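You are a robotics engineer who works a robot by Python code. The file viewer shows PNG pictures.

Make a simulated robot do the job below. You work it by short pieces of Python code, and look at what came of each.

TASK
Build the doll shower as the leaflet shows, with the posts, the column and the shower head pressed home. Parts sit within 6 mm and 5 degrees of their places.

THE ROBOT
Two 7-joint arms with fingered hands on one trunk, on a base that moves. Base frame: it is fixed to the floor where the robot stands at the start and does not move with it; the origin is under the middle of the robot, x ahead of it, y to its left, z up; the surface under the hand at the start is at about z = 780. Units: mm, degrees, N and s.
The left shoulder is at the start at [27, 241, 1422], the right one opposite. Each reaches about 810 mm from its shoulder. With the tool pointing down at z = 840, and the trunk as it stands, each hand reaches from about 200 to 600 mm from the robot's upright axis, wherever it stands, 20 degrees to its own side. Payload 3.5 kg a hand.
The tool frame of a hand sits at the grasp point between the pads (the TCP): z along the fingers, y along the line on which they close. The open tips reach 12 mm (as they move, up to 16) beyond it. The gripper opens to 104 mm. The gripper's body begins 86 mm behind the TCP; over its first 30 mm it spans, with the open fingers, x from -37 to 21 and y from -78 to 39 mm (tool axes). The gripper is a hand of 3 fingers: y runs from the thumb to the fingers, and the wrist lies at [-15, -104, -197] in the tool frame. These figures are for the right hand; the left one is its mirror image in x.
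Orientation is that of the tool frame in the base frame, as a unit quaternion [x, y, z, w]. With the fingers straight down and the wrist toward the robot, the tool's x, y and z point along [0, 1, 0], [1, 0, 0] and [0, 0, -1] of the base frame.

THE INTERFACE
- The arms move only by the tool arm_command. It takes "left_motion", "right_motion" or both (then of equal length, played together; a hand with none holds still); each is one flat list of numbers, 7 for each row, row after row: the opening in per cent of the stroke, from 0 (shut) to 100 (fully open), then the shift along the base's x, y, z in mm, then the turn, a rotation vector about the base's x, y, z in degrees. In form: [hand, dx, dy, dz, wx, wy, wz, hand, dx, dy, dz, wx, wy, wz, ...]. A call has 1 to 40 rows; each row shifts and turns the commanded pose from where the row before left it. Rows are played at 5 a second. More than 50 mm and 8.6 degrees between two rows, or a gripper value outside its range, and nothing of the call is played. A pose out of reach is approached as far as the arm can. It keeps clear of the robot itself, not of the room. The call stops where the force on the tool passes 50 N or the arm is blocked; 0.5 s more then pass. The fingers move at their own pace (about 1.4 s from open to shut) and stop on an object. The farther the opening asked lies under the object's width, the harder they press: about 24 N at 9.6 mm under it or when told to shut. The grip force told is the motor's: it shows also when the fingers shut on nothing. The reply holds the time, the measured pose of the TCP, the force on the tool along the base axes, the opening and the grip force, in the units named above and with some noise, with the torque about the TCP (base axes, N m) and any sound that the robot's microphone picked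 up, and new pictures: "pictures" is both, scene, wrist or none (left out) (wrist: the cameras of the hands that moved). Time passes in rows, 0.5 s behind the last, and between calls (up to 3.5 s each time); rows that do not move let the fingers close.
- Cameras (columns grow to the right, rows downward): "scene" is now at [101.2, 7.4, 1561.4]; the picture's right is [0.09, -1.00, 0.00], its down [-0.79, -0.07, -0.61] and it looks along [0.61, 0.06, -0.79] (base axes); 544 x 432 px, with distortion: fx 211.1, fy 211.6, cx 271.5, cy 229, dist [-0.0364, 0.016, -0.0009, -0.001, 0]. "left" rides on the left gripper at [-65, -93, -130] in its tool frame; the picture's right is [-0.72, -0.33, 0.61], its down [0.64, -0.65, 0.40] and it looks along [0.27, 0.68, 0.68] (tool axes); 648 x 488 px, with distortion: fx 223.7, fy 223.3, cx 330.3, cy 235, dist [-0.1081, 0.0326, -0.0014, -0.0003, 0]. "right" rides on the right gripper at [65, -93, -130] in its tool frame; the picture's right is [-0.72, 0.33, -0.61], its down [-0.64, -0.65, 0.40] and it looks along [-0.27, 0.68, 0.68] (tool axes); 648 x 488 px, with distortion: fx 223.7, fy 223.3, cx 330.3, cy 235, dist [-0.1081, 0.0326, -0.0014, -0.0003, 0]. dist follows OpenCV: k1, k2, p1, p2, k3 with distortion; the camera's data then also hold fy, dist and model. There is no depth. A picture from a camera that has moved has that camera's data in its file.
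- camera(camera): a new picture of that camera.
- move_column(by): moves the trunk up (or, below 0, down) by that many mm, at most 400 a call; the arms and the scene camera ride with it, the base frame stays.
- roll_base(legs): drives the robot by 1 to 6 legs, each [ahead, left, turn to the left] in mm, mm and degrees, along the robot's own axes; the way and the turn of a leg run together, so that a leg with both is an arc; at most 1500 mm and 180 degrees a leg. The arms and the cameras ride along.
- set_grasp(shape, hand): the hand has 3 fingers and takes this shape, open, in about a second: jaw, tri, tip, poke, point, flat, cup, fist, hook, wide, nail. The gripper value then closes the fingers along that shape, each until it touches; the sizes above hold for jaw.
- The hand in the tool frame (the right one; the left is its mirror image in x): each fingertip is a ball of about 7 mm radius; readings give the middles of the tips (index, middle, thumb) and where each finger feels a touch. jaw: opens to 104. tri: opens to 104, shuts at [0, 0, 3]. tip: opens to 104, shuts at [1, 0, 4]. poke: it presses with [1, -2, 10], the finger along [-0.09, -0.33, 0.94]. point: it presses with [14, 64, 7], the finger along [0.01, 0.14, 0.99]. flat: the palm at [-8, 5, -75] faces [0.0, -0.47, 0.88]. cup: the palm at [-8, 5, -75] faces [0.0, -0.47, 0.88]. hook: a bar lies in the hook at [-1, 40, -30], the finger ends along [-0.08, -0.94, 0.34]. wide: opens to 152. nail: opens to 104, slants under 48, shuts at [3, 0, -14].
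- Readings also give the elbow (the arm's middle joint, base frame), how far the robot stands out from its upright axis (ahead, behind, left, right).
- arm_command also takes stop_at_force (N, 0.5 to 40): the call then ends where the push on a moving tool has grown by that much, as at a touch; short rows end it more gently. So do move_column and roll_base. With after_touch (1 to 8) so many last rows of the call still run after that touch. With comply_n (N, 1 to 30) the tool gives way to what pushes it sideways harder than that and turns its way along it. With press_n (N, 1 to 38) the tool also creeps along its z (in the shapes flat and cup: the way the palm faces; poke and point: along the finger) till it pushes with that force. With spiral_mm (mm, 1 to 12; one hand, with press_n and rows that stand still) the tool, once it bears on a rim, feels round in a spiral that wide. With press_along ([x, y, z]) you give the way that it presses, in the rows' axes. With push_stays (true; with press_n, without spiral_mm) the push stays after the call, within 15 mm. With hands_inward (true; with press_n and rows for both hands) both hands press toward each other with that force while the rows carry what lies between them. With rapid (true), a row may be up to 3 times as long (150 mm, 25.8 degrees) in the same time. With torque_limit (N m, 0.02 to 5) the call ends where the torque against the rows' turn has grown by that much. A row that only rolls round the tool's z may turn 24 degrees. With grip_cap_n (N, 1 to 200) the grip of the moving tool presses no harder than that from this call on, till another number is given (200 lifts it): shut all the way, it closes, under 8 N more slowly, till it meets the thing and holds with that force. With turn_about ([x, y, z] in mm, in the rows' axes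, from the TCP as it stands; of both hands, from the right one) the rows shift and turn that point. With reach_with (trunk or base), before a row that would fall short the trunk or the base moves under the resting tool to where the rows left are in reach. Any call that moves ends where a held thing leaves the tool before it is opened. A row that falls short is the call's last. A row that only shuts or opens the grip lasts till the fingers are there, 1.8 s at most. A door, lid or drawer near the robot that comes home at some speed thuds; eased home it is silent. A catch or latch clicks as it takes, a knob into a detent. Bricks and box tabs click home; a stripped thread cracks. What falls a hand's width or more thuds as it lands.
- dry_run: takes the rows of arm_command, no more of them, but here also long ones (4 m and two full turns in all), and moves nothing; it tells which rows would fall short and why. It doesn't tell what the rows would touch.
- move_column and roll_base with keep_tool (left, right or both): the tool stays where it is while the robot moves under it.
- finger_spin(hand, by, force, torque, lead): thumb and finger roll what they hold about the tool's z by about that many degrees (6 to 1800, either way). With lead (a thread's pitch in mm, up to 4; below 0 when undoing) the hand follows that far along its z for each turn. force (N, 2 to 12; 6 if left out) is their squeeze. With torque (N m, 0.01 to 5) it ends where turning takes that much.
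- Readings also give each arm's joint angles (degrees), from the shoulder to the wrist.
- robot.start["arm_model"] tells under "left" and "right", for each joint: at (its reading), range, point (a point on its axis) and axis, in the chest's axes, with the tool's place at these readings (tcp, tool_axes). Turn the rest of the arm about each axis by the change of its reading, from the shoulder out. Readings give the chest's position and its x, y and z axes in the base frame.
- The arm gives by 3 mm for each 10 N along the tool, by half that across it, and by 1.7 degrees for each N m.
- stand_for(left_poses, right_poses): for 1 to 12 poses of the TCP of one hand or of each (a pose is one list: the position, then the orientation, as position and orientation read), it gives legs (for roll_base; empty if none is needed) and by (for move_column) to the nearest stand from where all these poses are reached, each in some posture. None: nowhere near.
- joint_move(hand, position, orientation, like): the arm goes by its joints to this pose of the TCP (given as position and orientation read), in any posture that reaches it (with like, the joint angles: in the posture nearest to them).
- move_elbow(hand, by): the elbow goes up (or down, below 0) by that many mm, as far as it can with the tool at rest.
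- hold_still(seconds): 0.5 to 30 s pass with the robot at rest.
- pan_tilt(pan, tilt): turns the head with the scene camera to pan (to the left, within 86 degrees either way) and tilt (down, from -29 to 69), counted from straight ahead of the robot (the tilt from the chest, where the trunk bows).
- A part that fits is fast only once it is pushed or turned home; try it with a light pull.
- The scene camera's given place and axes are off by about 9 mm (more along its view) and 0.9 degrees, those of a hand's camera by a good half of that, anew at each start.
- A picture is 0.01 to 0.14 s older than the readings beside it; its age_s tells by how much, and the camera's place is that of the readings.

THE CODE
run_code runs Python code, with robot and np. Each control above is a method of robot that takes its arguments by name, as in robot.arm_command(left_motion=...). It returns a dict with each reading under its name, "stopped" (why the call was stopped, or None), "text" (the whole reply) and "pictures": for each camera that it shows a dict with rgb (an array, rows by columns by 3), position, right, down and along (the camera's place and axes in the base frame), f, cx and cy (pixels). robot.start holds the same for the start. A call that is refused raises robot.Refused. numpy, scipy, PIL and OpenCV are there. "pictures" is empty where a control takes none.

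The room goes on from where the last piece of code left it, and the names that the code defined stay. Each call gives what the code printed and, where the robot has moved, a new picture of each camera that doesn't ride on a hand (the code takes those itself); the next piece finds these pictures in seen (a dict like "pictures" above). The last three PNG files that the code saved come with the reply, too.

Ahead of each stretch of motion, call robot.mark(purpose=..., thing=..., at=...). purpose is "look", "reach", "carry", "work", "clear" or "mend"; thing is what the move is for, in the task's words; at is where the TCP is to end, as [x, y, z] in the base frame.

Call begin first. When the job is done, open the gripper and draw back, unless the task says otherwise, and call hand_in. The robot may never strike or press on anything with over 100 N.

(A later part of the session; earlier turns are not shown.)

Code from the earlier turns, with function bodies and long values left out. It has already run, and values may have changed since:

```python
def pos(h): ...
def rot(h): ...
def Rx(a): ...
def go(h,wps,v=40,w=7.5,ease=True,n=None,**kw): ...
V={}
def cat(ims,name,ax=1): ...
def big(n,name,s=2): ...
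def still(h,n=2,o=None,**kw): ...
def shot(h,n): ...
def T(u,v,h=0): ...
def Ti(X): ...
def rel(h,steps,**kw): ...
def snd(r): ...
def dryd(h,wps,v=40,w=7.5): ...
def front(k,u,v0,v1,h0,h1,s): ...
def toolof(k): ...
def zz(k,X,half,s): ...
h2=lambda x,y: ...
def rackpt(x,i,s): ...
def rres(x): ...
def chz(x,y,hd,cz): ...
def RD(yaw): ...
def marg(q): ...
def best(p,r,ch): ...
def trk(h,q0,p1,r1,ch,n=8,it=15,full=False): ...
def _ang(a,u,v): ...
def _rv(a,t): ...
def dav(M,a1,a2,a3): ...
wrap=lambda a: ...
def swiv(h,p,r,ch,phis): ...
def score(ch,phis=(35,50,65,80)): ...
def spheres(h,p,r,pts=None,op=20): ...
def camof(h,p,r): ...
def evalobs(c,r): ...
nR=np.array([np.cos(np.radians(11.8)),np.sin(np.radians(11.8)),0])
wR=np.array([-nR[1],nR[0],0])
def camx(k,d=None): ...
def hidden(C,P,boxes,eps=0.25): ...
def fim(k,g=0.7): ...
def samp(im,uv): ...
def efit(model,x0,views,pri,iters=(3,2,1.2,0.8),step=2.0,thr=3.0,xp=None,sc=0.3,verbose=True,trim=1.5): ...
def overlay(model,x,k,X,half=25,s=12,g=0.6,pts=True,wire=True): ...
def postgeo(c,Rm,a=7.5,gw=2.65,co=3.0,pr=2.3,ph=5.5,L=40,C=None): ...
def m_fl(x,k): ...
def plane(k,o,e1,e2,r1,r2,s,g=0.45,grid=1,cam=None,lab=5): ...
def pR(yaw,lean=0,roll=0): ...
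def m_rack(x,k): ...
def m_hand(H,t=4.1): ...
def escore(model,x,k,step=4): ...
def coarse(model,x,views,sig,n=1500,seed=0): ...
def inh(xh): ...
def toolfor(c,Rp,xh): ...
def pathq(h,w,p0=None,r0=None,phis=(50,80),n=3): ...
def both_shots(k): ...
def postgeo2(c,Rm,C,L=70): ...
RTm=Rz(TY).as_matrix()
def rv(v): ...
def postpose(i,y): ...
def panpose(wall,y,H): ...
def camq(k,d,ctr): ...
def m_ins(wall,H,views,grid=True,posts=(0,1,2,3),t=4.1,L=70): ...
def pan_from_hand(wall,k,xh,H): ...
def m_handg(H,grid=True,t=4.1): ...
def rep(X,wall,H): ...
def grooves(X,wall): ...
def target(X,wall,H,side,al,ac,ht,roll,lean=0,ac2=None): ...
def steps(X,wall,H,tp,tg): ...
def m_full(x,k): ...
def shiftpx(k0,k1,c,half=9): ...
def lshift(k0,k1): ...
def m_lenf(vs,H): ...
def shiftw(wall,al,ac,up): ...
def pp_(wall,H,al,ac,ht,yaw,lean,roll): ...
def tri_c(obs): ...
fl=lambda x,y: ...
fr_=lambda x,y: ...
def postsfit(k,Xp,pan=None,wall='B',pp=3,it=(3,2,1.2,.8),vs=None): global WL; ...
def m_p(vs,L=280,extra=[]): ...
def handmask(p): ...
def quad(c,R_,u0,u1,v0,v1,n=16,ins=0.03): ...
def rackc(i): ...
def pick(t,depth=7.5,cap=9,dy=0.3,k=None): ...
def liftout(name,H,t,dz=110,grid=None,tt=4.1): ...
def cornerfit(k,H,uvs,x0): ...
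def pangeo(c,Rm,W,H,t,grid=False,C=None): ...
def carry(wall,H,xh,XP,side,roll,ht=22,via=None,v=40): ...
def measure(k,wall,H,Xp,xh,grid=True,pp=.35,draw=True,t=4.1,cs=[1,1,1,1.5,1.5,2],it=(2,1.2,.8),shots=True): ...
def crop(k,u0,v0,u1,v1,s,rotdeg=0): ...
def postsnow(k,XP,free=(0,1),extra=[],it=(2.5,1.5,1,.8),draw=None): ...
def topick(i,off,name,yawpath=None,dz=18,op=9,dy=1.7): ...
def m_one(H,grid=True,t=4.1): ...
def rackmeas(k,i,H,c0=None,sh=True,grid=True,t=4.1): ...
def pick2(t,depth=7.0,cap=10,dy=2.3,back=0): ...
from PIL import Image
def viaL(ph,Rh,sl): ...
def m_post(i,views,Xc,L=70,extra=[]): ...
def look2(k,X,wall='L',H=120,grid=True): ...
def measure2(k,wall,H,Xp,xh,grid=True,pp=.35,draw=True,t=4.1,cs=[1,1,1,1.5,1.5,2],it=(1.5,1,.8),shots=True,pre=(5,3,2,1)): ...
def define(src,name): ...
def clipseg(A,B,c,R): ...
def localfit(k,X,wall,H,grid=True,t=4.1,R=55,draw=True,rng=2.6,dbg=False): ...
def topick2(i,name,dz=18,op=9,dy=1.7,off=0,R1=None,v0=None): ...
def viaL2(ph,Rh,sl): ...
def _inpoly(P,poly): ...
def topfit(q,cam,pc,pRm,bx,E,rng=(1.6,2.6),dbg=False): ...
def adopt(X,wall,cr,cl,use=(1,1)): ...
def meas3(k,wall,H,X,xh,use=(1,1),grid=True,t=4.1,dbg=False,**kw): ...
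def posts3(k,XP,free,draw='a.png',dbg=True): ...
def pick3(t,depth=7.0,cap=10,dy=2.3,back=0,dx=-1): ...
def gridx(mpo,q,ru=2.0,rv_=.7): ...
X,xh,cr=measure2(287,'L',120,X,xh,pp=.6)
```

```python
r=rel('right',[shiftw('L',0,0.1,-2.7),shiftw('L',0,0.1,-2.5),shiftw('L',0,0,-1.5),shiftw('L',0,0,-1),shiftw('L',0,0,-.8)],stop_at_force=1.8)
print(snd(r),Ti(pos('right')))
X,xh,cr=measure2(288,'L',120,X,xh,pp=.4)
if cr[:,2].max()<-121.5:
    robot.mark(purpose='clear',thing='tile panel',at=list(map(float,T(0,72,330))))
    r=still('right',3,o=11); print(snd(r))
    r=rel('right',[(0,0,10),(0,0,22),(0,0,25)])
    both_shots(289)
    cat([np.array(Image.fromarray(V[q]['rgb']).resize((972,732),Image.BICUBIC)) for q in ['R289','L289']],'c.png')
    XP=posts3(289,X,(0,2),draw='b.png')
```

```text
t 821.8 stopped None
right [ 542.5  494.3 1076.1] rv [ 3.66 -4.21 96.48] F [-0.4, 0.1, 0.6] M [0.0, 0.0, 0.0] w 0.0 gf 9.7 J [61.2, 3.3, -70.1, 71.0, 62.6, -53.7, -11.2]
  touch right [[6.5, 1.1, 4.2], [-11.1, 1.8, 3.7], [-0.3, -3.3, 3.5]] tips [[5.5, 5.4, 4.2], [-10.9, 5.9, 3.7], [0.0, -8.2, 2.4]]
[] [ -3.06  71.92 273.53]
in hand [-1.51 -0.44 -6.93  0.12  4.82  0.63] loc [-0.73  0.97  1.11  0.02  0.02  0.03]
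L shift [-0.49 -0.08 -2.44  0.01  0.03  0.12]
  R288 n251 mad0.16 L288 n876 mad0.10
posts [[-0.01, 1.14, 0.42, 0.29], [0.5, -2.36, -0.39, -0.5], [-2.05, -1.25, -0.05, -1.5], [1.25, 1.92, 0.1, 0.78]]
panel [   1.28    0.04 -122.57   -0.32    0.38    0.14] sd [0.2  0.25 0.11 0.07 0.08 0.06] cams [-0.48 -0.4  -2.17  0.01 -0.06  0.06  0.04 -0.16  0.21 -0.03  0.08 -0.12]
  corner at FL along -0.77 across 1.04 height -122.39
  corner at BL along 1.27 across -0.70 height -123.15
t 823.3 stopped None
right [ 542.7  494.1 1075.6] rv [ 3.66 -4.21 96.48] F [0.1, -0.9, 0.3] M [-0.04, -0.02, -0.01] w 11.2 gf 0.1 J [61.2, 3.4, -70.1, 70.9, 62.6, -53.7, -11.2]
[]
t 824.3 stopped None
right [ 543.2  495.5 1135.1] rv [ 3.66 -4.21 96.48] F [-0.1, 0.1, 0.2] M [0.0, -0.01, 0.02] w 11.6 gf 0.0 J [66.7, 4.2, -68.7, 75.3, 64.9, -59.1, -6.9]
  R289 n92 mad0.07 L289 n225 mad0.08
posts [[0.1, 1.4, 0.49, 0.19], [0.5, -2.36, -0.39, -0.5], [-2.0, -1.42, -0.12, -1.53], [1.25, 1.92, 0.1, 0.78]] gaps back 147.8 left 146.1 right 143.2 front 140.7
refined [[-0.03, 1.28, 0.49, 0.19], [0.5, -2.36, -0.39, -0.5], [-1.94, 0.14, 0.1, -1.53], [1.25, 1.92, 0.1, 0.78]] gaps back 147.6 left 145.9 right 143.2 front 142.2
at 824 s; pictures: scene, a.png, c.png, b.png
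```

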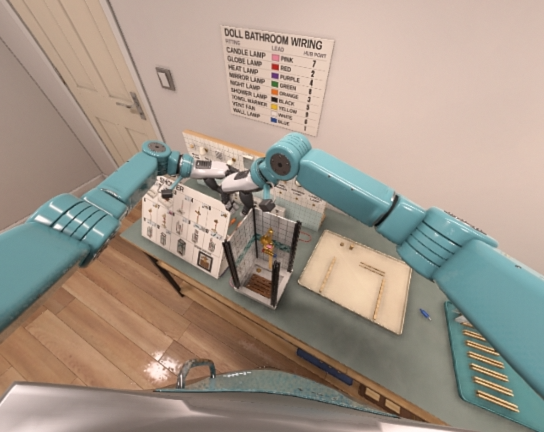

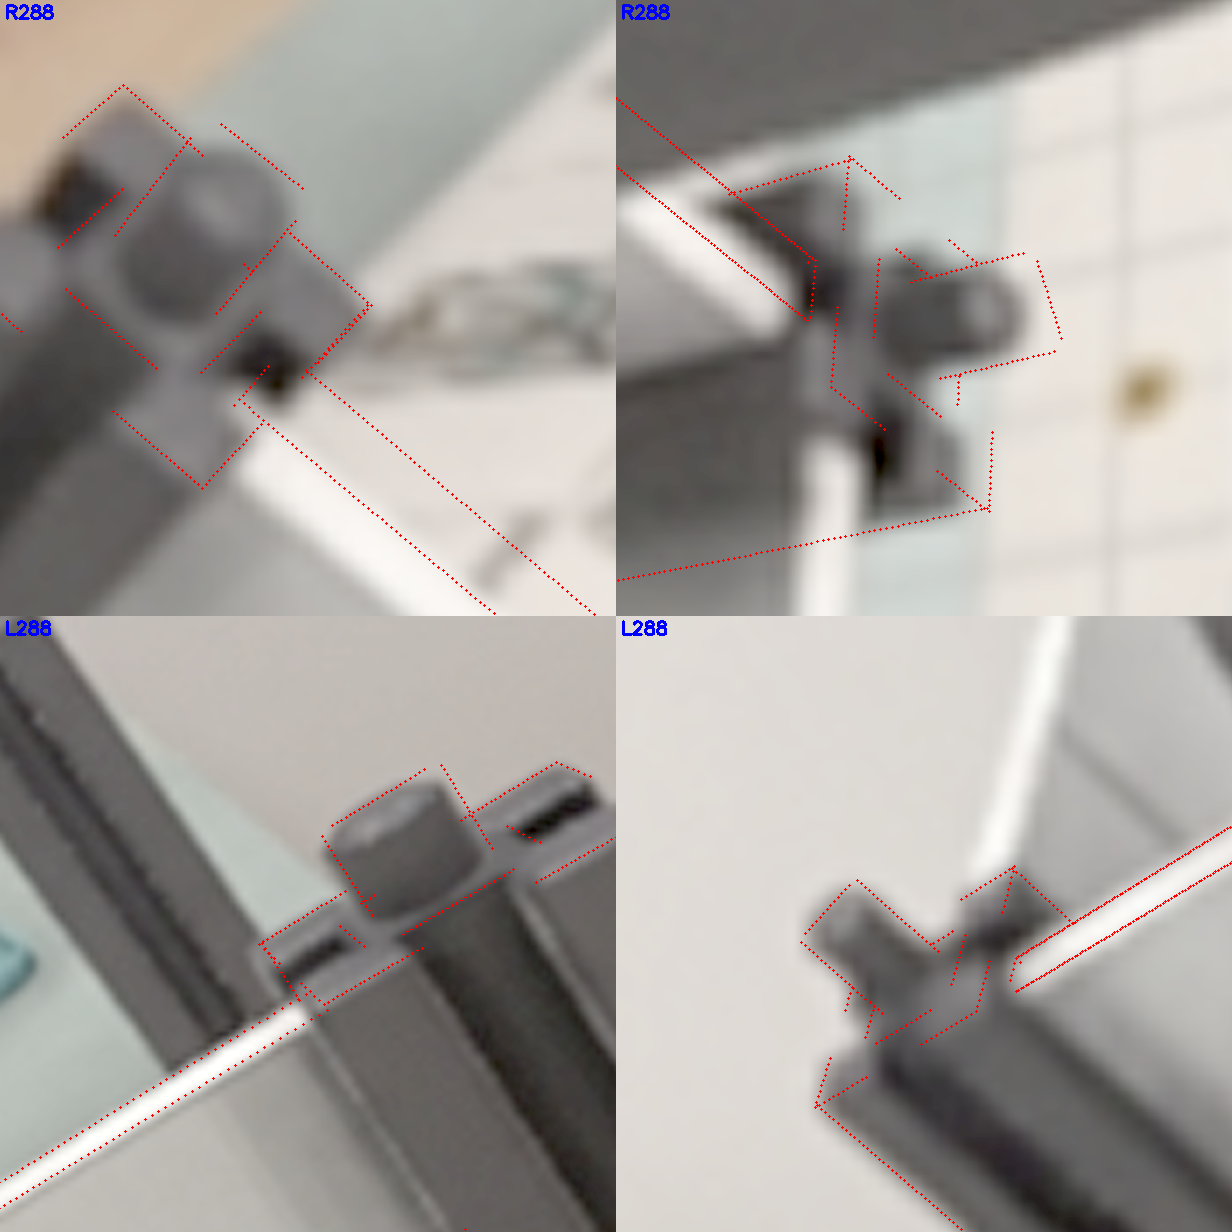

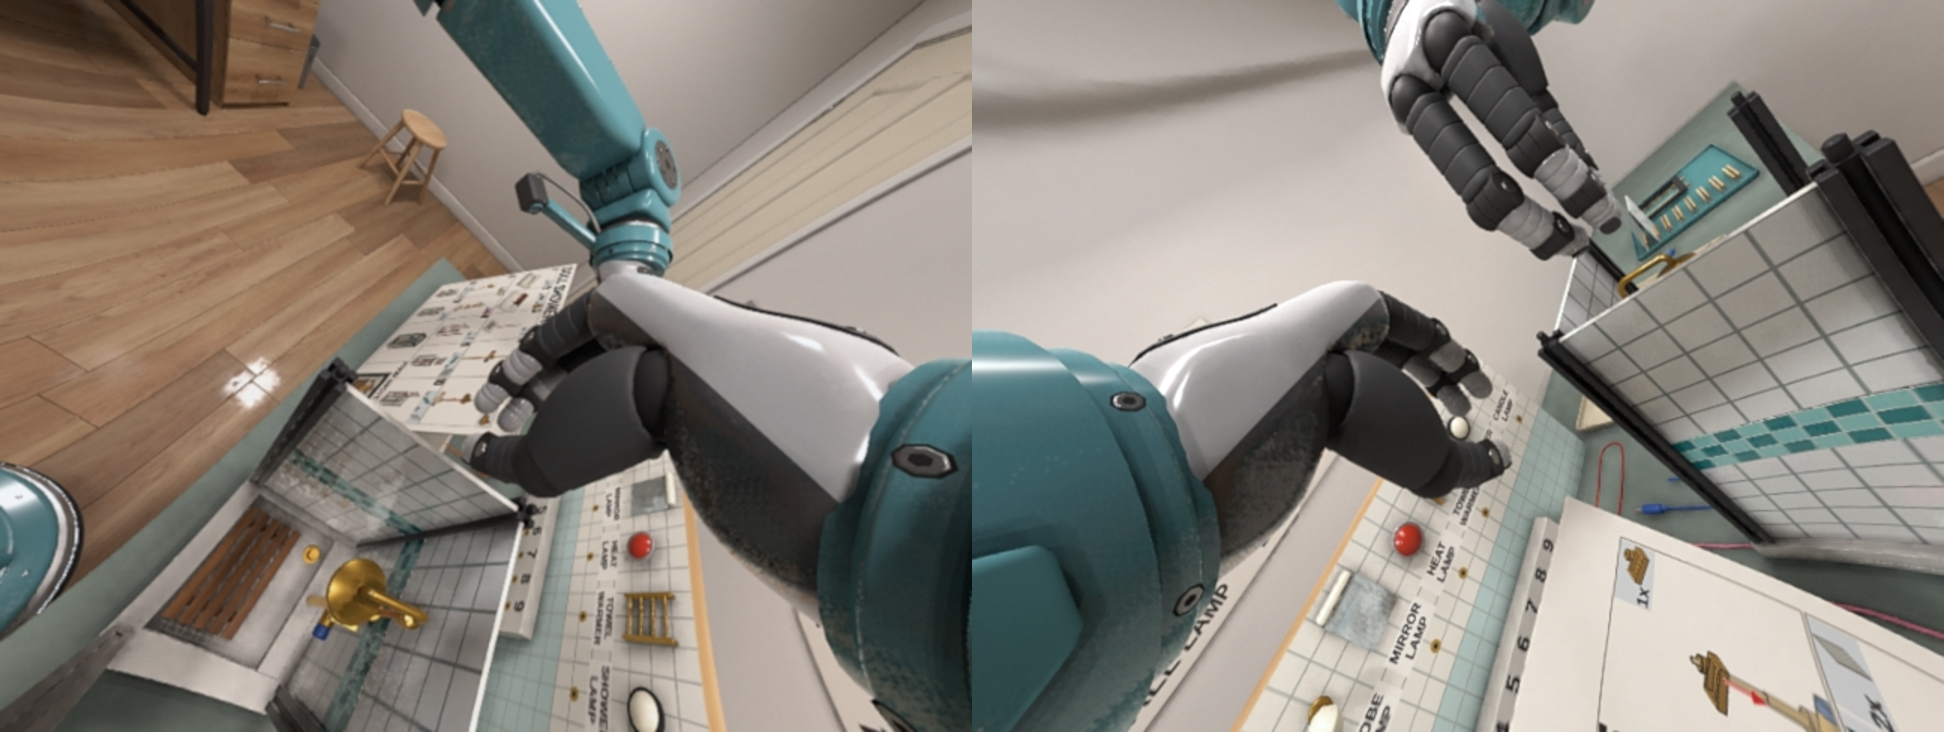

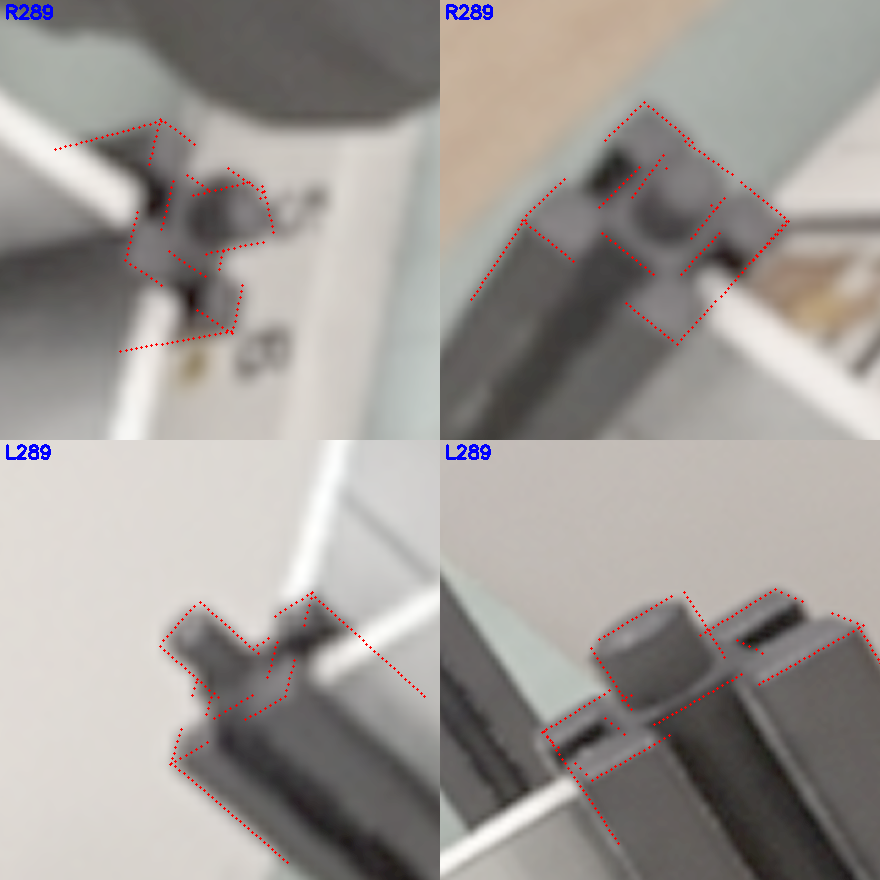

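```python
ims=[]
for kr,kl in (('R253','L253'),('R256','L256')):
    tp,tr=toolof(kr); Rm=tr.as_matrix()
    ims.append(plane(kl,tp+Rm[:,0]*6,Rm[:,1],-Rm[:,2],(-75,75),(-20,110),6,0.7,grid=5,lab=20))
cat(ims,'a.png')
```

```text
at 824 s; pictures: a.png
```

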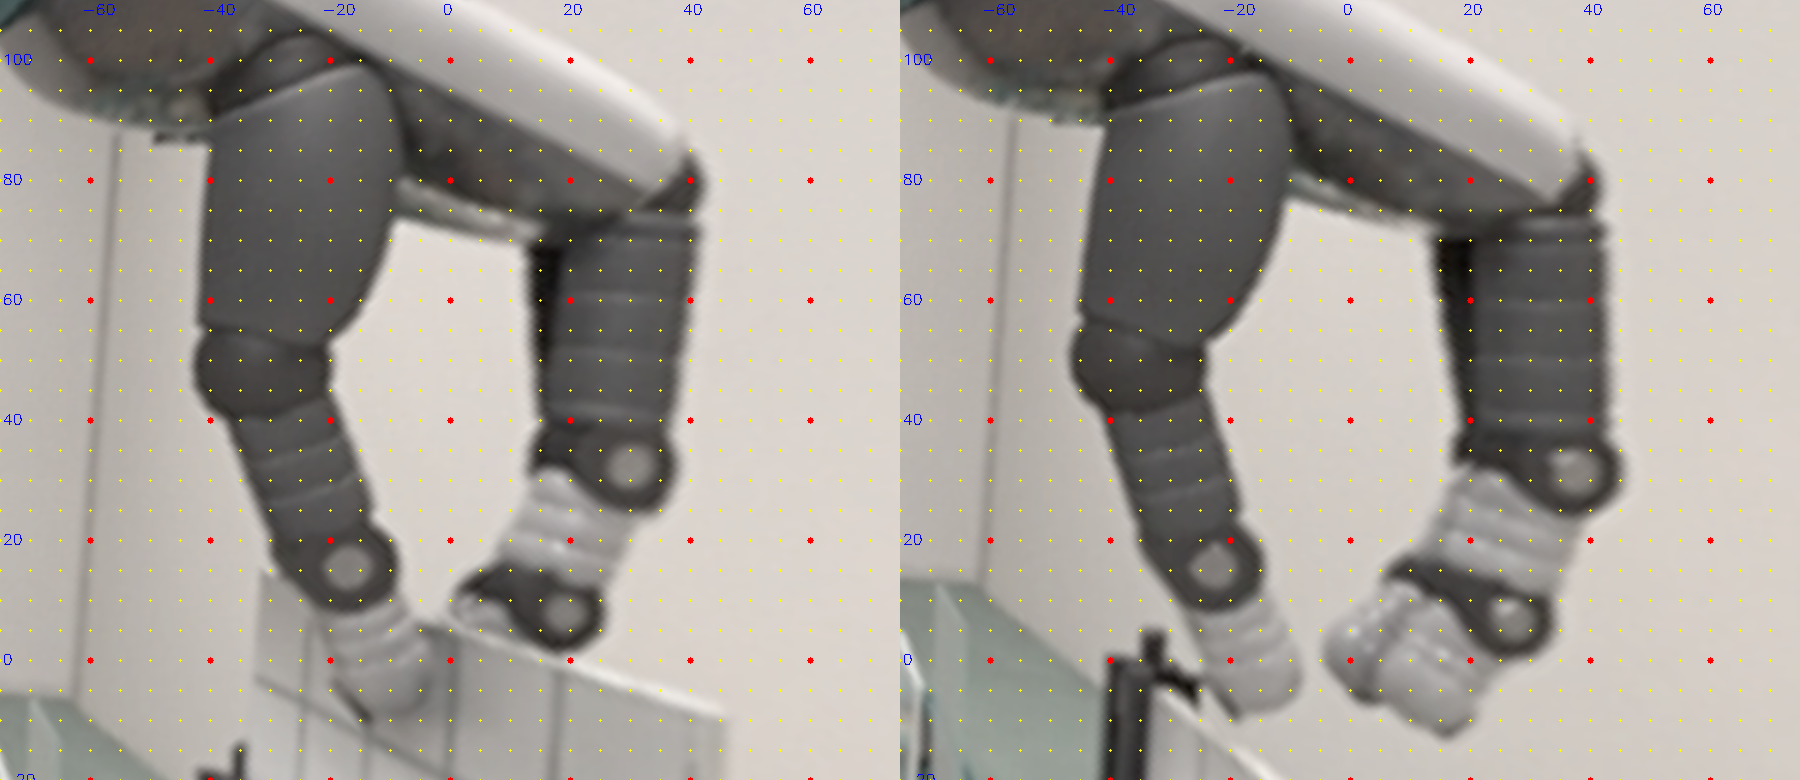

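```python
R12=RD(11.8)*Rx(-12); print(np.round(R12.apply([0,0,1]),3),np.round(R12.apply([0,1,0]),3),nR)
w=topick2(6,'tile panel',dz=22,op=6.5,dy=1.5,R1=R12); d=dryd('right',w,v=42); print(d, [np.round(a[0]) for a in w])
```

```text
[ 0.2   0.04 -0.98] [0.96 0.2  0.21] [0.98 0.2  0.  ]
rows 24
every row is in reach [array([ 610,  290, 1139]), array([ 685.,   50., 1065.]), array([ 761., -195.,  993.]), array([ 791., -286.,  963.]), array([ 791., -286.,  925.])]
at 824 s; pictures: scene
```

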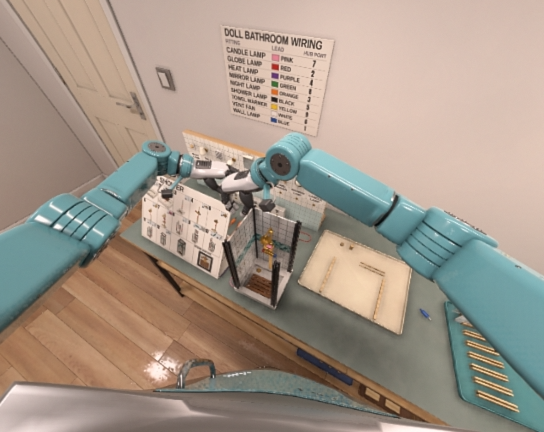

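```python
r=go('right',w,v=42)
x,t=rackmeas('R290',6,120)
tp,tr=toolof('R290'); print('tile rel',np.round([(x[:3]-tp)@nR,(x[:3]-tp)@wR,(x[:3]-tp)[2]],1))
big('R290','b.png',2)
```

```text
t 830.3 stopped None
right [ 791.1 -288.6  924.2] rv [  0.89 -12.28  12.2 ] F [0.1, 0.1, -0.4] M [0.03, 0.05, -0.02] w 6.4 gf 0.1 J [-1.6, 47.0, 21.5, 46.3, 90.5, -35.1, -59.5]
  R290 n342 mad0.08
[ 795.03 -284.99  904.02   11.82    1.36   -0.01] [0.13 0.1  0.26 0.07 0.09 0.08] in tool [ 1.4  0.5 21.1]
tile rel [  5.    1.3 -20.5]
at 830 s; pictures: scene, a.png, b.png
```

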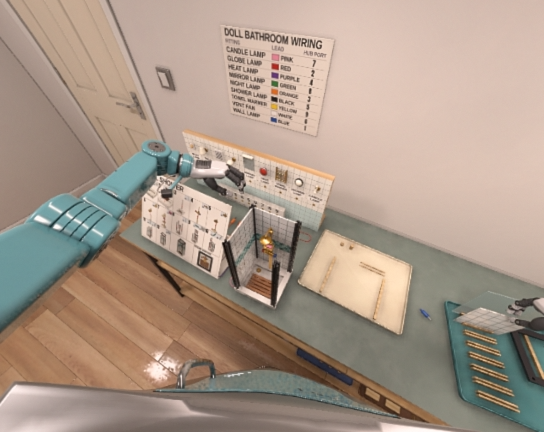

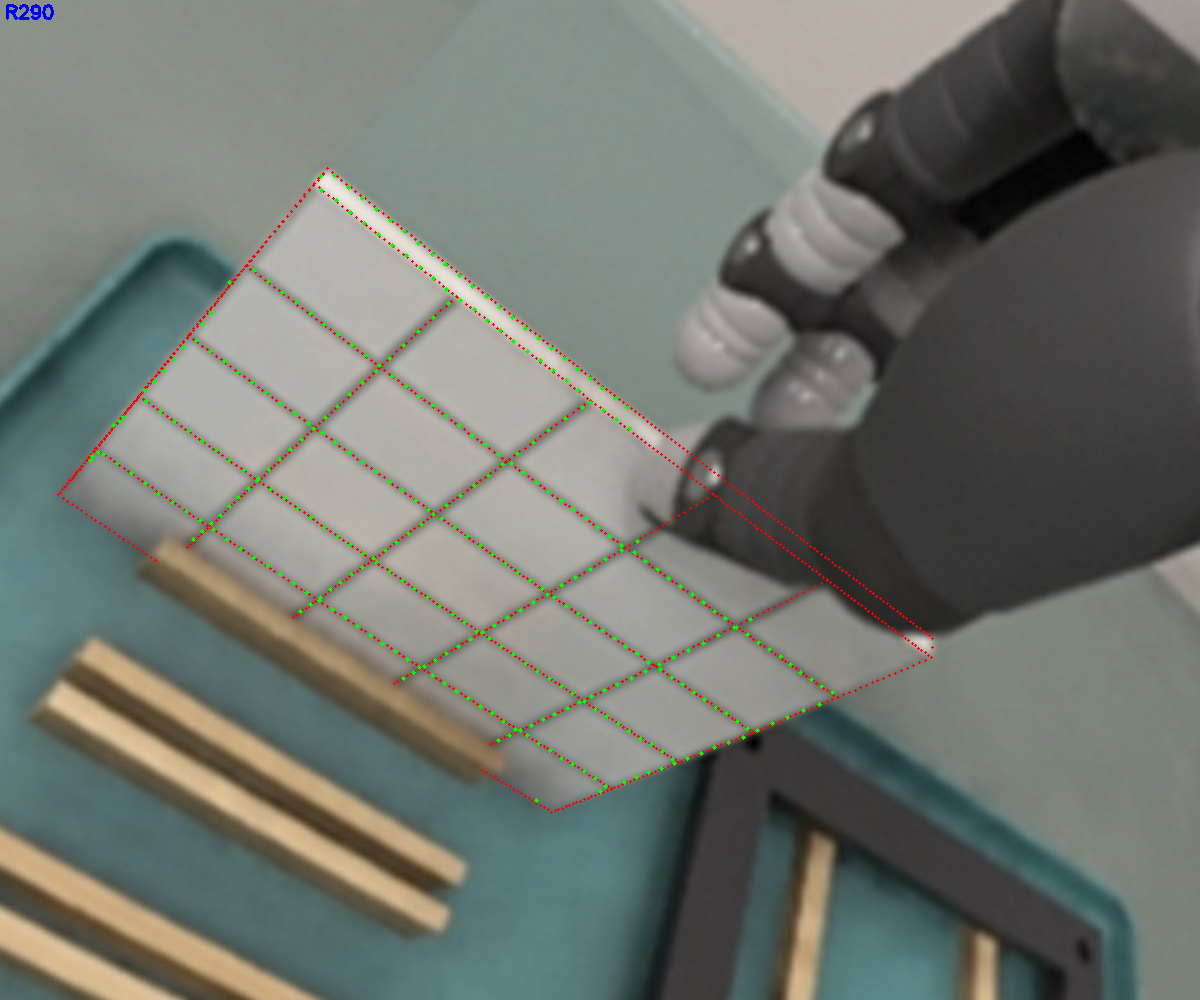

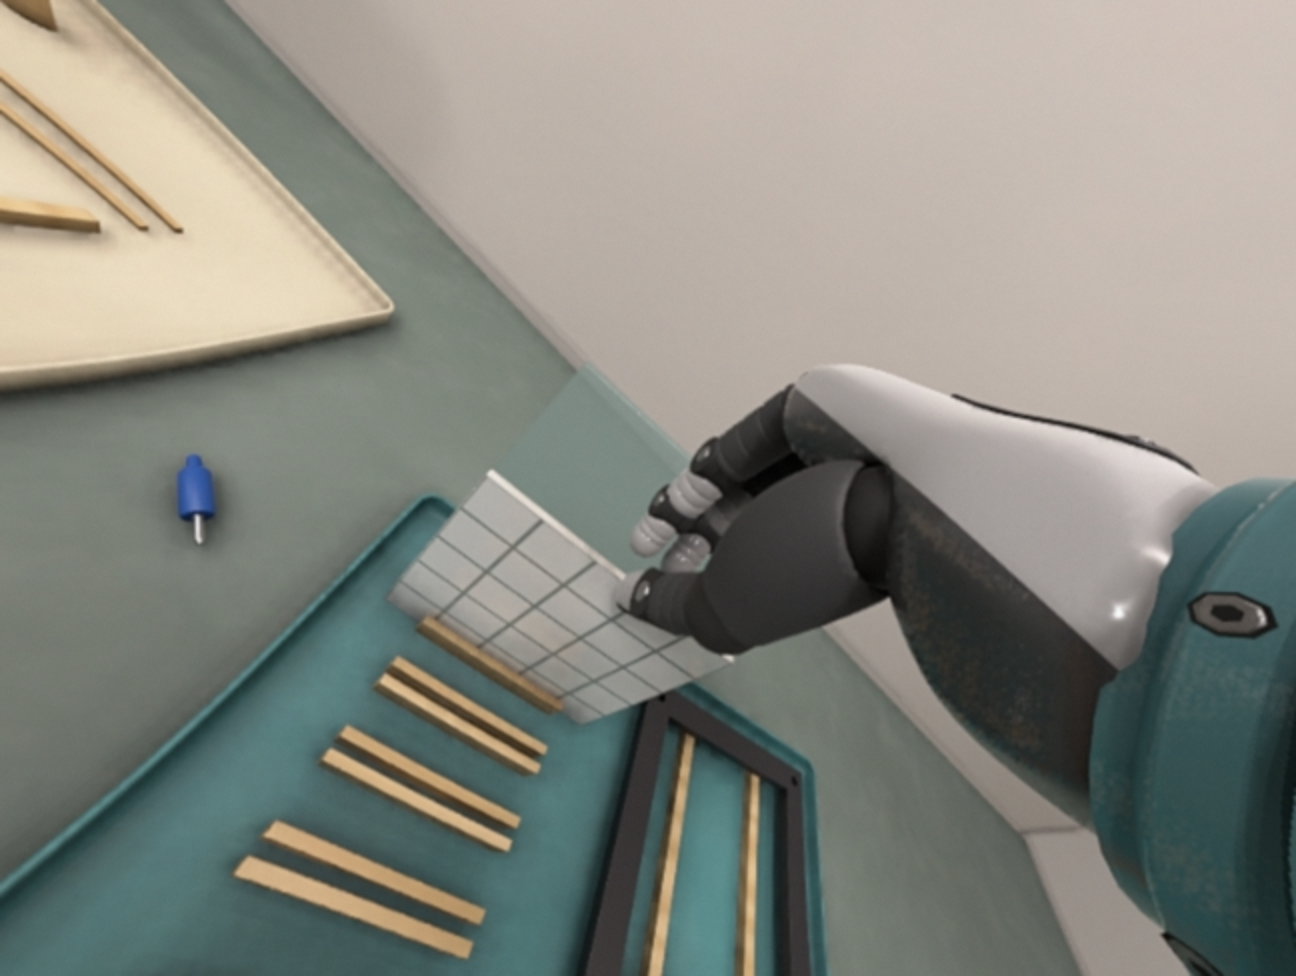

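```python
Z=np.array([0,0,1.])
r=rel('right',[tuple(nR*2.9+wR*2.3-Z*6),tuple(-Z*6),tuple(-Z*4.5),tuple(-nR*2.2-Z*2.2),tuple(-nR*2.2-Z*2.8),tuple(-Z*3),tuple(-Z*3)],stop_at_force=2.5)
if not r['stopped']:
    r=still('right',3,o=0,grip_cap_n=10)
shot('right','R291'); big('R291','b.png',2)
```

```text
t 832.2 stopped None
right [ 788.9 -286.4  897.8] rv [  0.98 -12.19  12.11] F [-0.1, 0.4, 0.0] M [0.04, 0.02, 0.02] w 6.4 gf 0.1 J [4.7, 44.4, 22.2, 36.8, 92.7, -35.7, -70.5]
t 833.3 stopped None
right [ 788.7 -286.4  897.3] rv [  0.89 -11.96  12.2 ] F [0.5, 0.2, 0.2] M [0.01, 0.05, -0.04] w 0.2 gf 10.0 J [4.7, 44.4, 22.2, 36.8, 92.7, -35.6, -70.4]
  touch right [[4.5, 2.3, 2.9], [-11.5, 1.9, 2.9], [-0.2, -3.0, 4.1]] tips [[4.7, 5.9, 3.6], [-10.7, 6.8, 4.6], [0.2, -7.6, 3.0]]
at 833 s; pictures: scene, b.png
```

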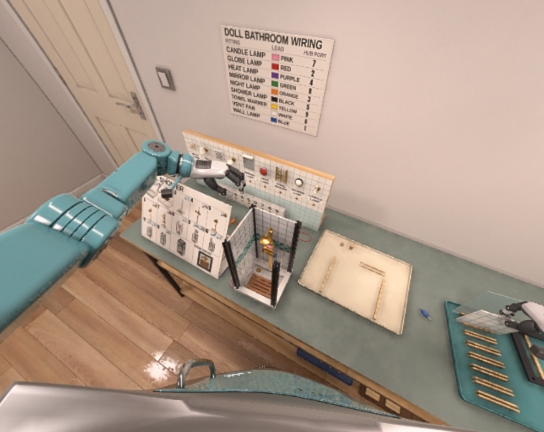

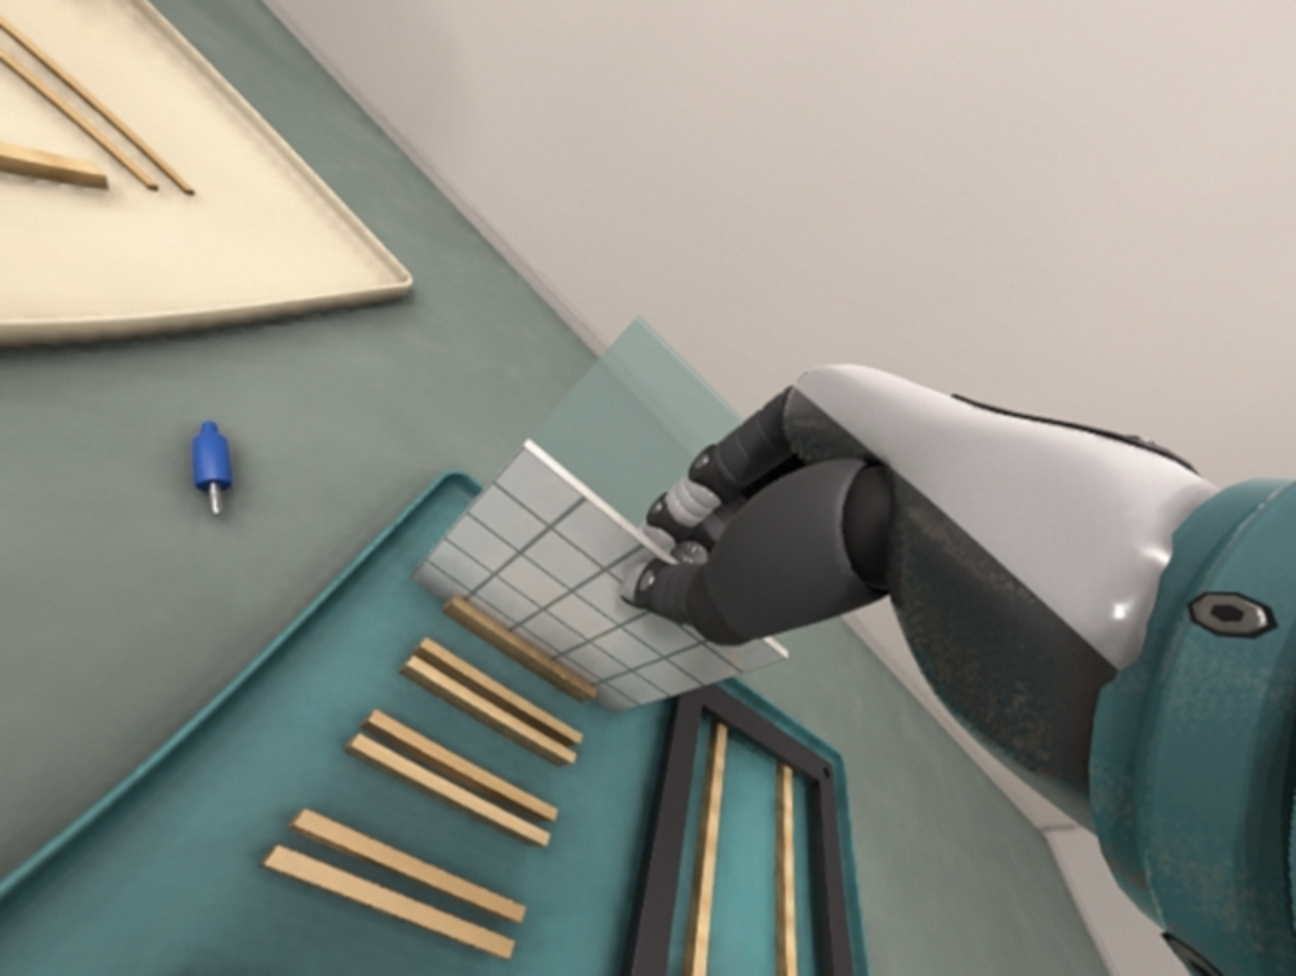

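```python
robot.mark(purpose='carry',thing='tile panel',at=list(map(float,T(0,-72,420))))
p_=pos('right'); r_=rot('right'); r=go('right',[(p_+[0,0,18],r_,0,8),(p_+[0,0,135]+wR*20-nR*35,r_,0,30)],v=30); print(snd(r))
def inhand(name,H,x0,grid=True,tt=4.1,sig=[1.5,1.5,2,4,7,3]):
    shot('right',name); mh=m_handg(H,grid,tt); xh=np.array(x0,float)
    xh=efit(mh,coarse(mh,xh,[name],sig,1600),[name],[3]*6,iters=(1.5,1,.8),step=2); print(np.round(xh,2),np.round(efit.sd,2))
    cat([overlay(mh,xh,name,(310,305),(130,100),5,0.9)],'a.png'); return xh
xh=inhand('R292',120,[-1,-1,-7,0,8,0])
```

```text
t 835.4 stopped None
right [ 750.5 -273.4 1031. ] rv [  0.81 -12.2   12.2 ] F [-0.2, 0.8, -0.7] M [0.0, -0.02, 0.0] w 0.1 gf 10.7 J [-35.5, 52.8, 38.2, 84.5, 76.9, -35.4, -20.9]
  touch right [[5.4, 2.2, 3.4], [-10.9, 1.6, 2.7], [-0.5, -2.7, 3.6]] tips [[4.7, 5.9, 3.6], [-10.7, 6.8, 4.6], [0.2, -7.6, 3.0]]
[]
  R292 n516 mad0.08
[-2.24  0.05 -7.58  0.77  6.91  1.41] [0.09 0.17 0.25 0.05 0.06 0.06]
at 835 s; pictures: scene, a.png
```

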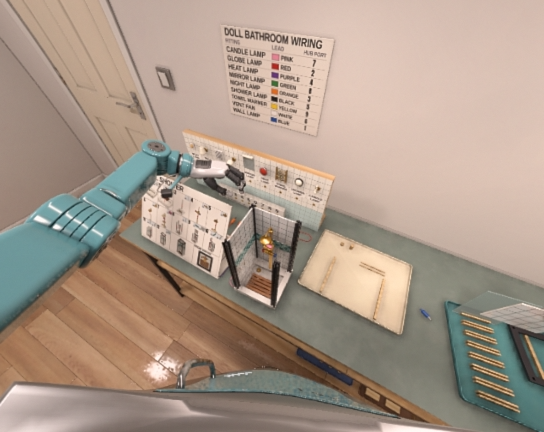

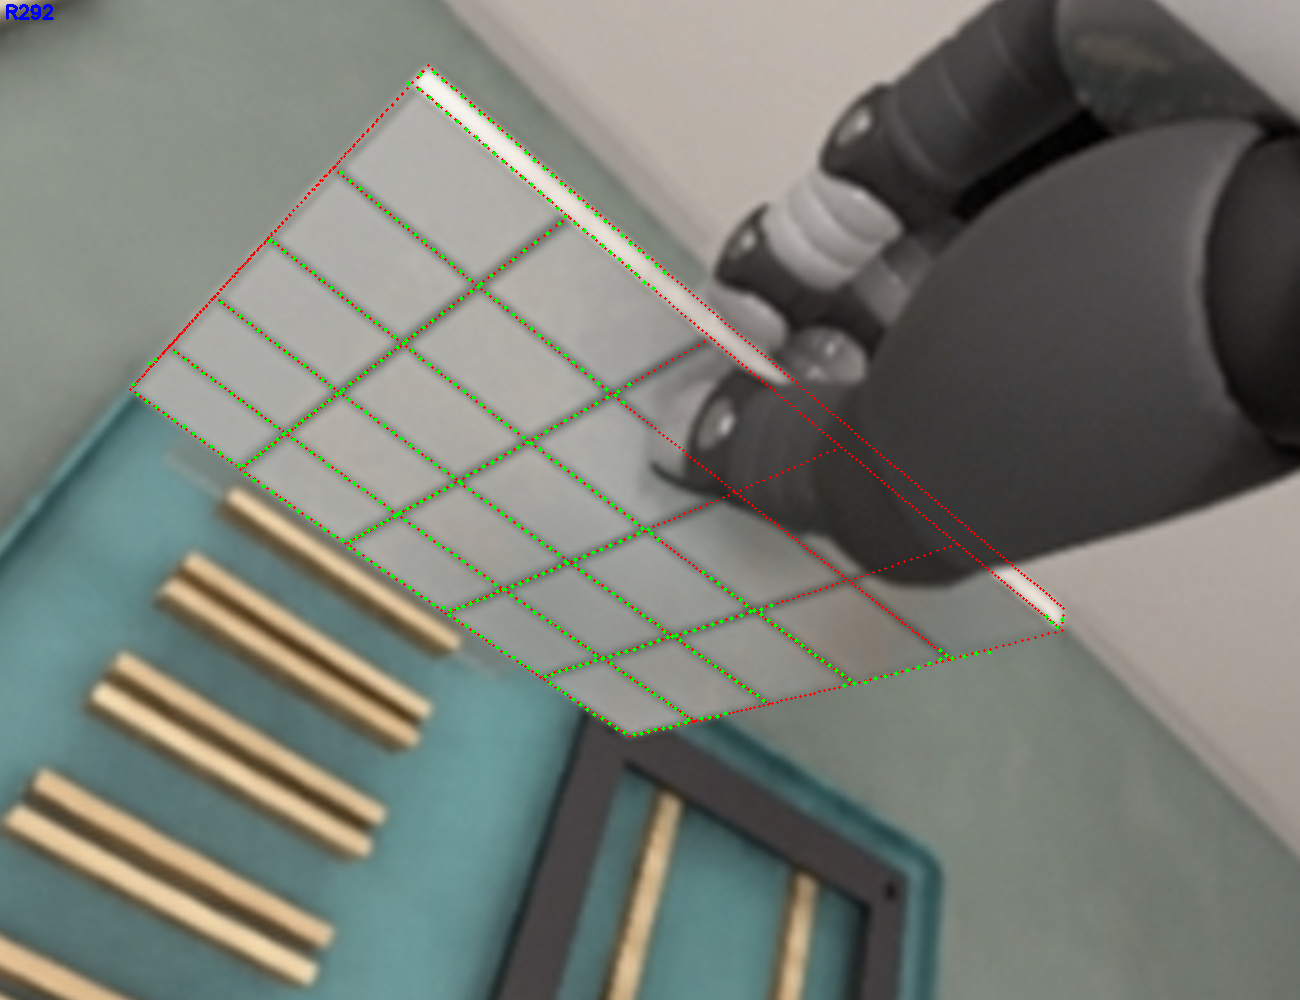

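```python
def viaR(ph,Rh,sl):
    return [(np.array([695,-40,max(ph[2]-110,pos('right')[2]+40)]),sl(.35),0),(ph+(T(0,-110,0)-T(0,0,0))+[0,0,6],sl(.95),0),(ph,Rh,0,28)]
XP[4:8]=[.5,-2.3,-.3,0]; XP[12:16]=[1.25,1.9,.1,.5]
w=carry('R',120,xh,XP,1,-2,ht=19,via=viaR)
print([np.round(a[0]) for a in w]); d=dryd('right',w,v=36); print(d)
if d.startswith('every'):
    robot.mark(purpose='carry',thing='tile panel',at=list(map(float,w[-1][0])))
    r=go('right',w,v=36); print(r['stopped'],snd(r))
    both_shots(293)
    cat([np.array(Image.fromarray(V[q]['rgb']).resize((972,732),Image.BICUBIC)) for q in ['R293','L293']],'c.png')
    EXB=[(T(0,72,141),RTm,[70,2,140])]
    X,xh,cl=meas3(293,'R',120,XP,xh,pp=1,cs=[1,1,1.5,3,3,4],shots=False,dbg=True)
```

```text
[array([ 695.,  -40., 1110.]), array([ 567.,  242., 1226.]), array([ 555.,  352., 1220.])]
rows 22
every row is in reach
t 840.5 stopped None
right [ 557.   352.2 1220.7] rv [ 3.28 -8.01 94.44] F [-0.5, -0.4, -0.6] M [-0.03, -0.03, -0.03] w 0.1 gf 9.7 J [56.1, 23.4, -45.3, 112.1, 63.1, -81.4, -1.6]
  touch right [[5.8, 1.9, 2.7], [-11.5, 1.9, 2.8], [0.7, -1.8, 3.3]] tips [[6.5, 5.7, 4.2], [-10.7, 6.8, 4.6], [-0.8, -7.5, 3.0]]
None []
in hand [-2.14 -0.08 -3.82  1.17  6.26  3.44] loc [ 0.79 -0.01  0.65  0.03  0.11 -0.05]
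L shift [-1.48 -0.01 -0.98 -0.01  0.   -0.22]
  R293 n549 mad0.07 L293 n677 mad0.10
posts [[-0.03, 1.28, 0.49, 0.19], [1.1, -2.0, -0.3, -0.01], [-1.94, 0.14, 0.1, -1.53], [0.8, 1.92, 0.11, 0.65]]
panel [ 2.    1.92 16.92  2.59 -0.83  0.21] sd [0.28 0.34 0.16 0.09 0.09 0.06] cams [ 0.94 -1.03 -0.71 -0.02 -0.06  0.05 -0.21  0.25  0.02  0.03  0.03 -0.04]
  corner at FR along 2.73 across 2.97 height 17.06
  corner at BR along 3.17 across 0.89 height 16.95
   top R293 [-1.31 -2.45] score -0.26 561
FR R293 [-1.31 -2.45] [-1.12 -2.45] [0.09 0.09]
FR L293 [-0.    0.35] [-0.02  0.05] [-0.03  0.08]
  local FR along 3.27 across 5.45 height 17.67 resid 0.93
   top R293 [ 0.16 -0.21] score -0.43 457
BR R293 [ 0.16 -0.21] [ 0.2 -0.2] [0.05 0.03]
BR L293 [-0.   -0.35] [ 0.06 -0.21] [0.06 0.04]
  local BR along 3.08 across 1.13 height 16.84 resid 0.25
at 840 s; pictures: scene, c.png, a.png
```

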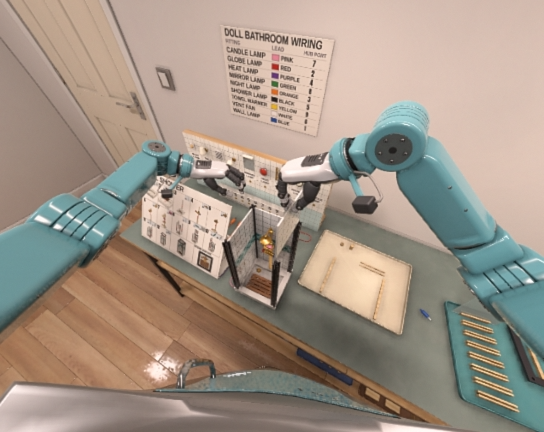

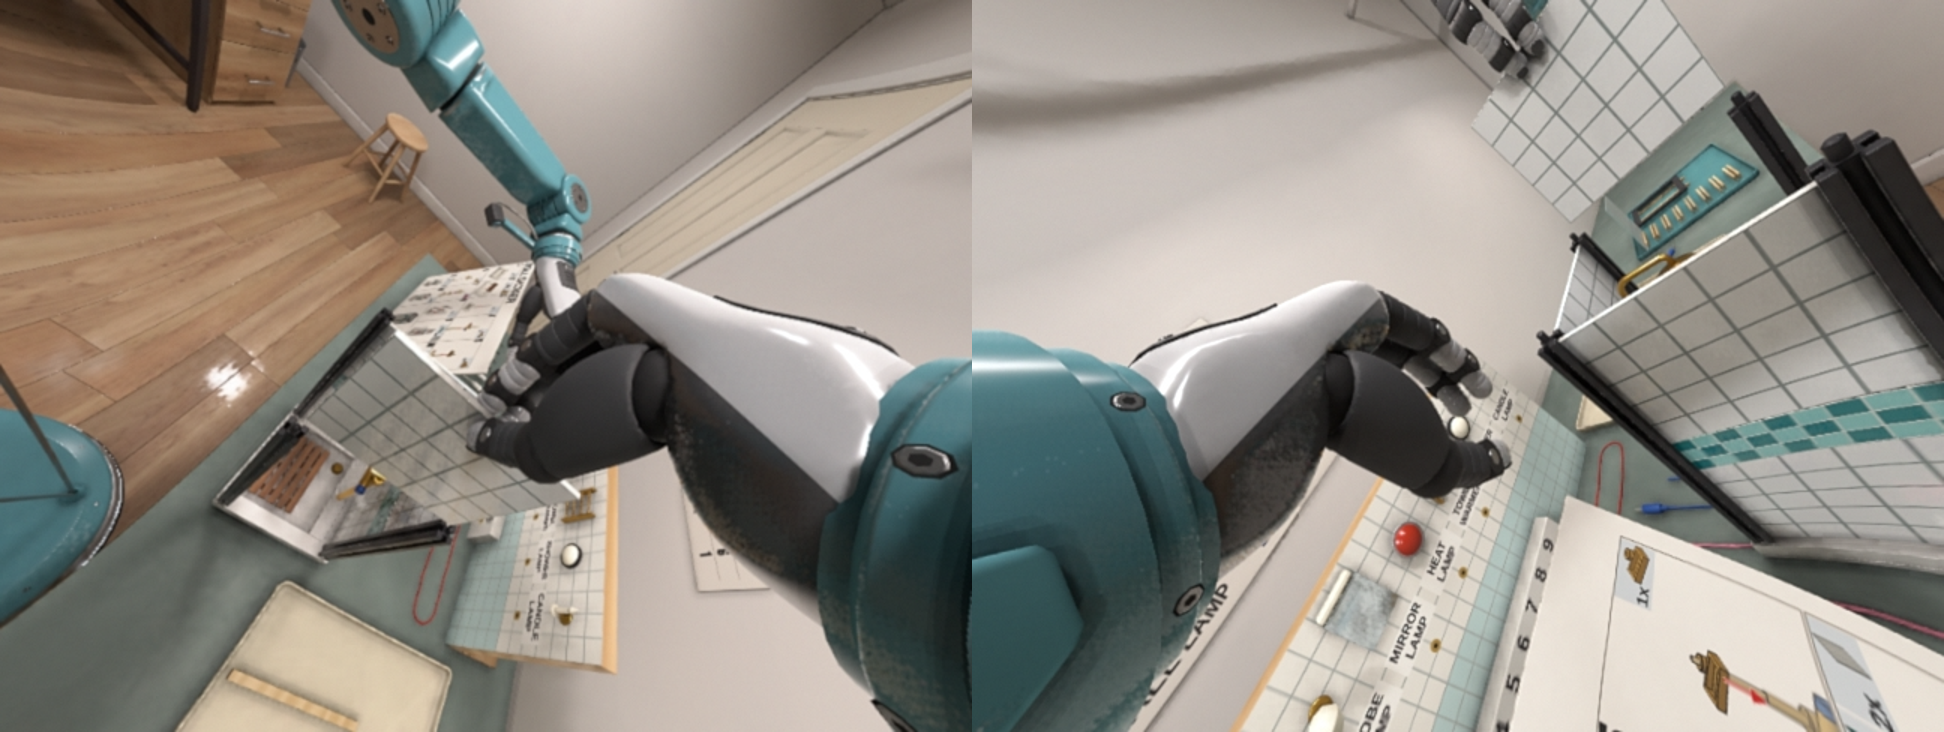

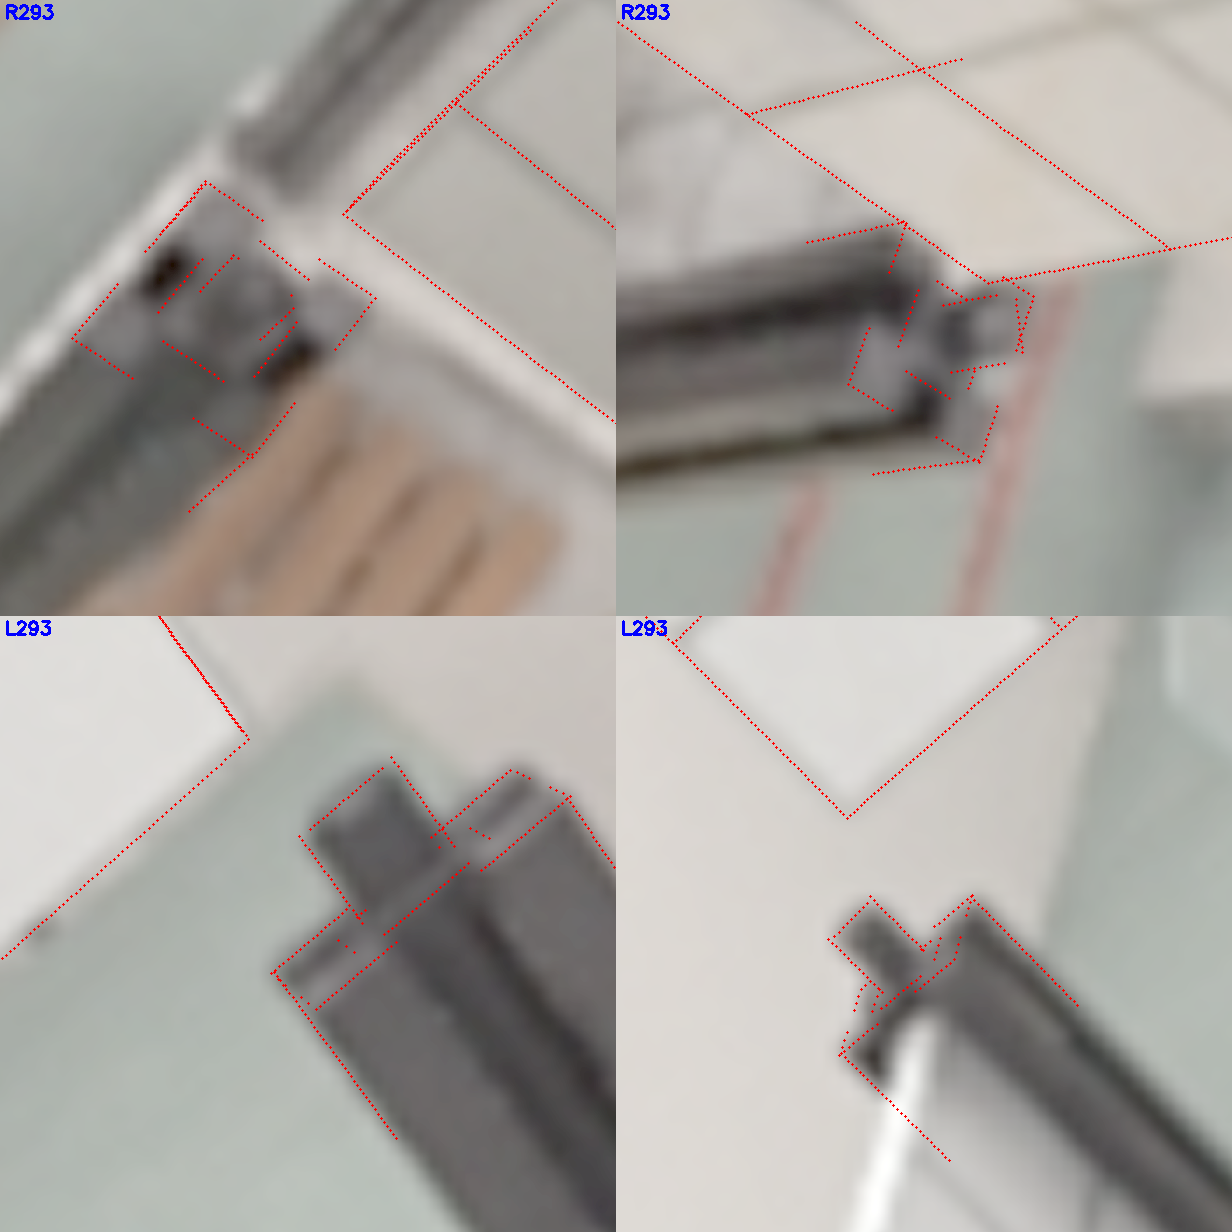

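```python
print(np.round(X[:16].reshape(4,4),2))
X[14]=.1; X[12]=1.1
X,xh,cl=meas3(294,'R',120,X,xh,pp=.5,dbg=True); print(np.round(X[:16].reshape(4,4),2))
```

```text
[[-0.03  1.28  0.49  0.19]
 [ 1.01 -2.23 -0.19 -0.01]
 [-1.94  0.14  0.1  -1.53]
 [ 1.34 -0.55 -0.5   0.65]]
in hand [-2.15 -0.07 -3.79  1.18  6.26  3.44] loc [ 0.79 -0.01  0.65  0.03  0.11 -0.05]
L shift [-1.47 -0.01 -0.95 -0.01  0.   -0.22]
  R294 n541 mad0.07 L294 n665 mad0.10
posts [[-0.03, 1.28, 0.49, 0.19], [1.19, -2.09, -0.18, -0.02], [-1.94, 0.14, 0.1, -1.53], [0.74, -0.39, 0.09, 0.91]]
panel [ 1.91  1.84 17.12  2.6  -0.84  0.21] sd [0.23 0.28 0.17 0.09 0.09 0.06] cams [ 1.04 -1.08 -0.54 -0.01 -0.05  0.05 -0.13  0.13  0.22  0.01  0.04 -0.04]
  corner at FR along 2.59 across 5.19 height 17.29
  corner at BR along 3.18 across 0.89 height 17.04
   top R294 [-1.35 -0.46] score -0.26 561
FR R294 [-1.35 -0.46] [-1.23 -0.46] [0.08 0.08]
FR L294 [-0.   0.7] [-0.03  0.63] [-0.02 -0.67]
  local FR along 3.27 across 5.20 height 18.61 resid 0.98
   top R294 [ 0.17 -0.2 ] score -0.44 459
BR R294 [ 0.17 -0.2 ] [ 0.18 -0.2 ] [0.06 0.02]
BR L294 [ 0.2 -0.7] [ 0.07 -0.35] [0.08 0.06]
  local BR along 3.07 across 1.15 height 16.79 resid 0.28
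[[-0.03  1.28  0.49  0.19]
 [ 1.09 -2.34  0.06 -0.02]
 [-1.94  0.14  0.1  -1.53]
 [ 1.42 -0.4  -1.22  0.91]]
at 840 s; pictures: a.png
```

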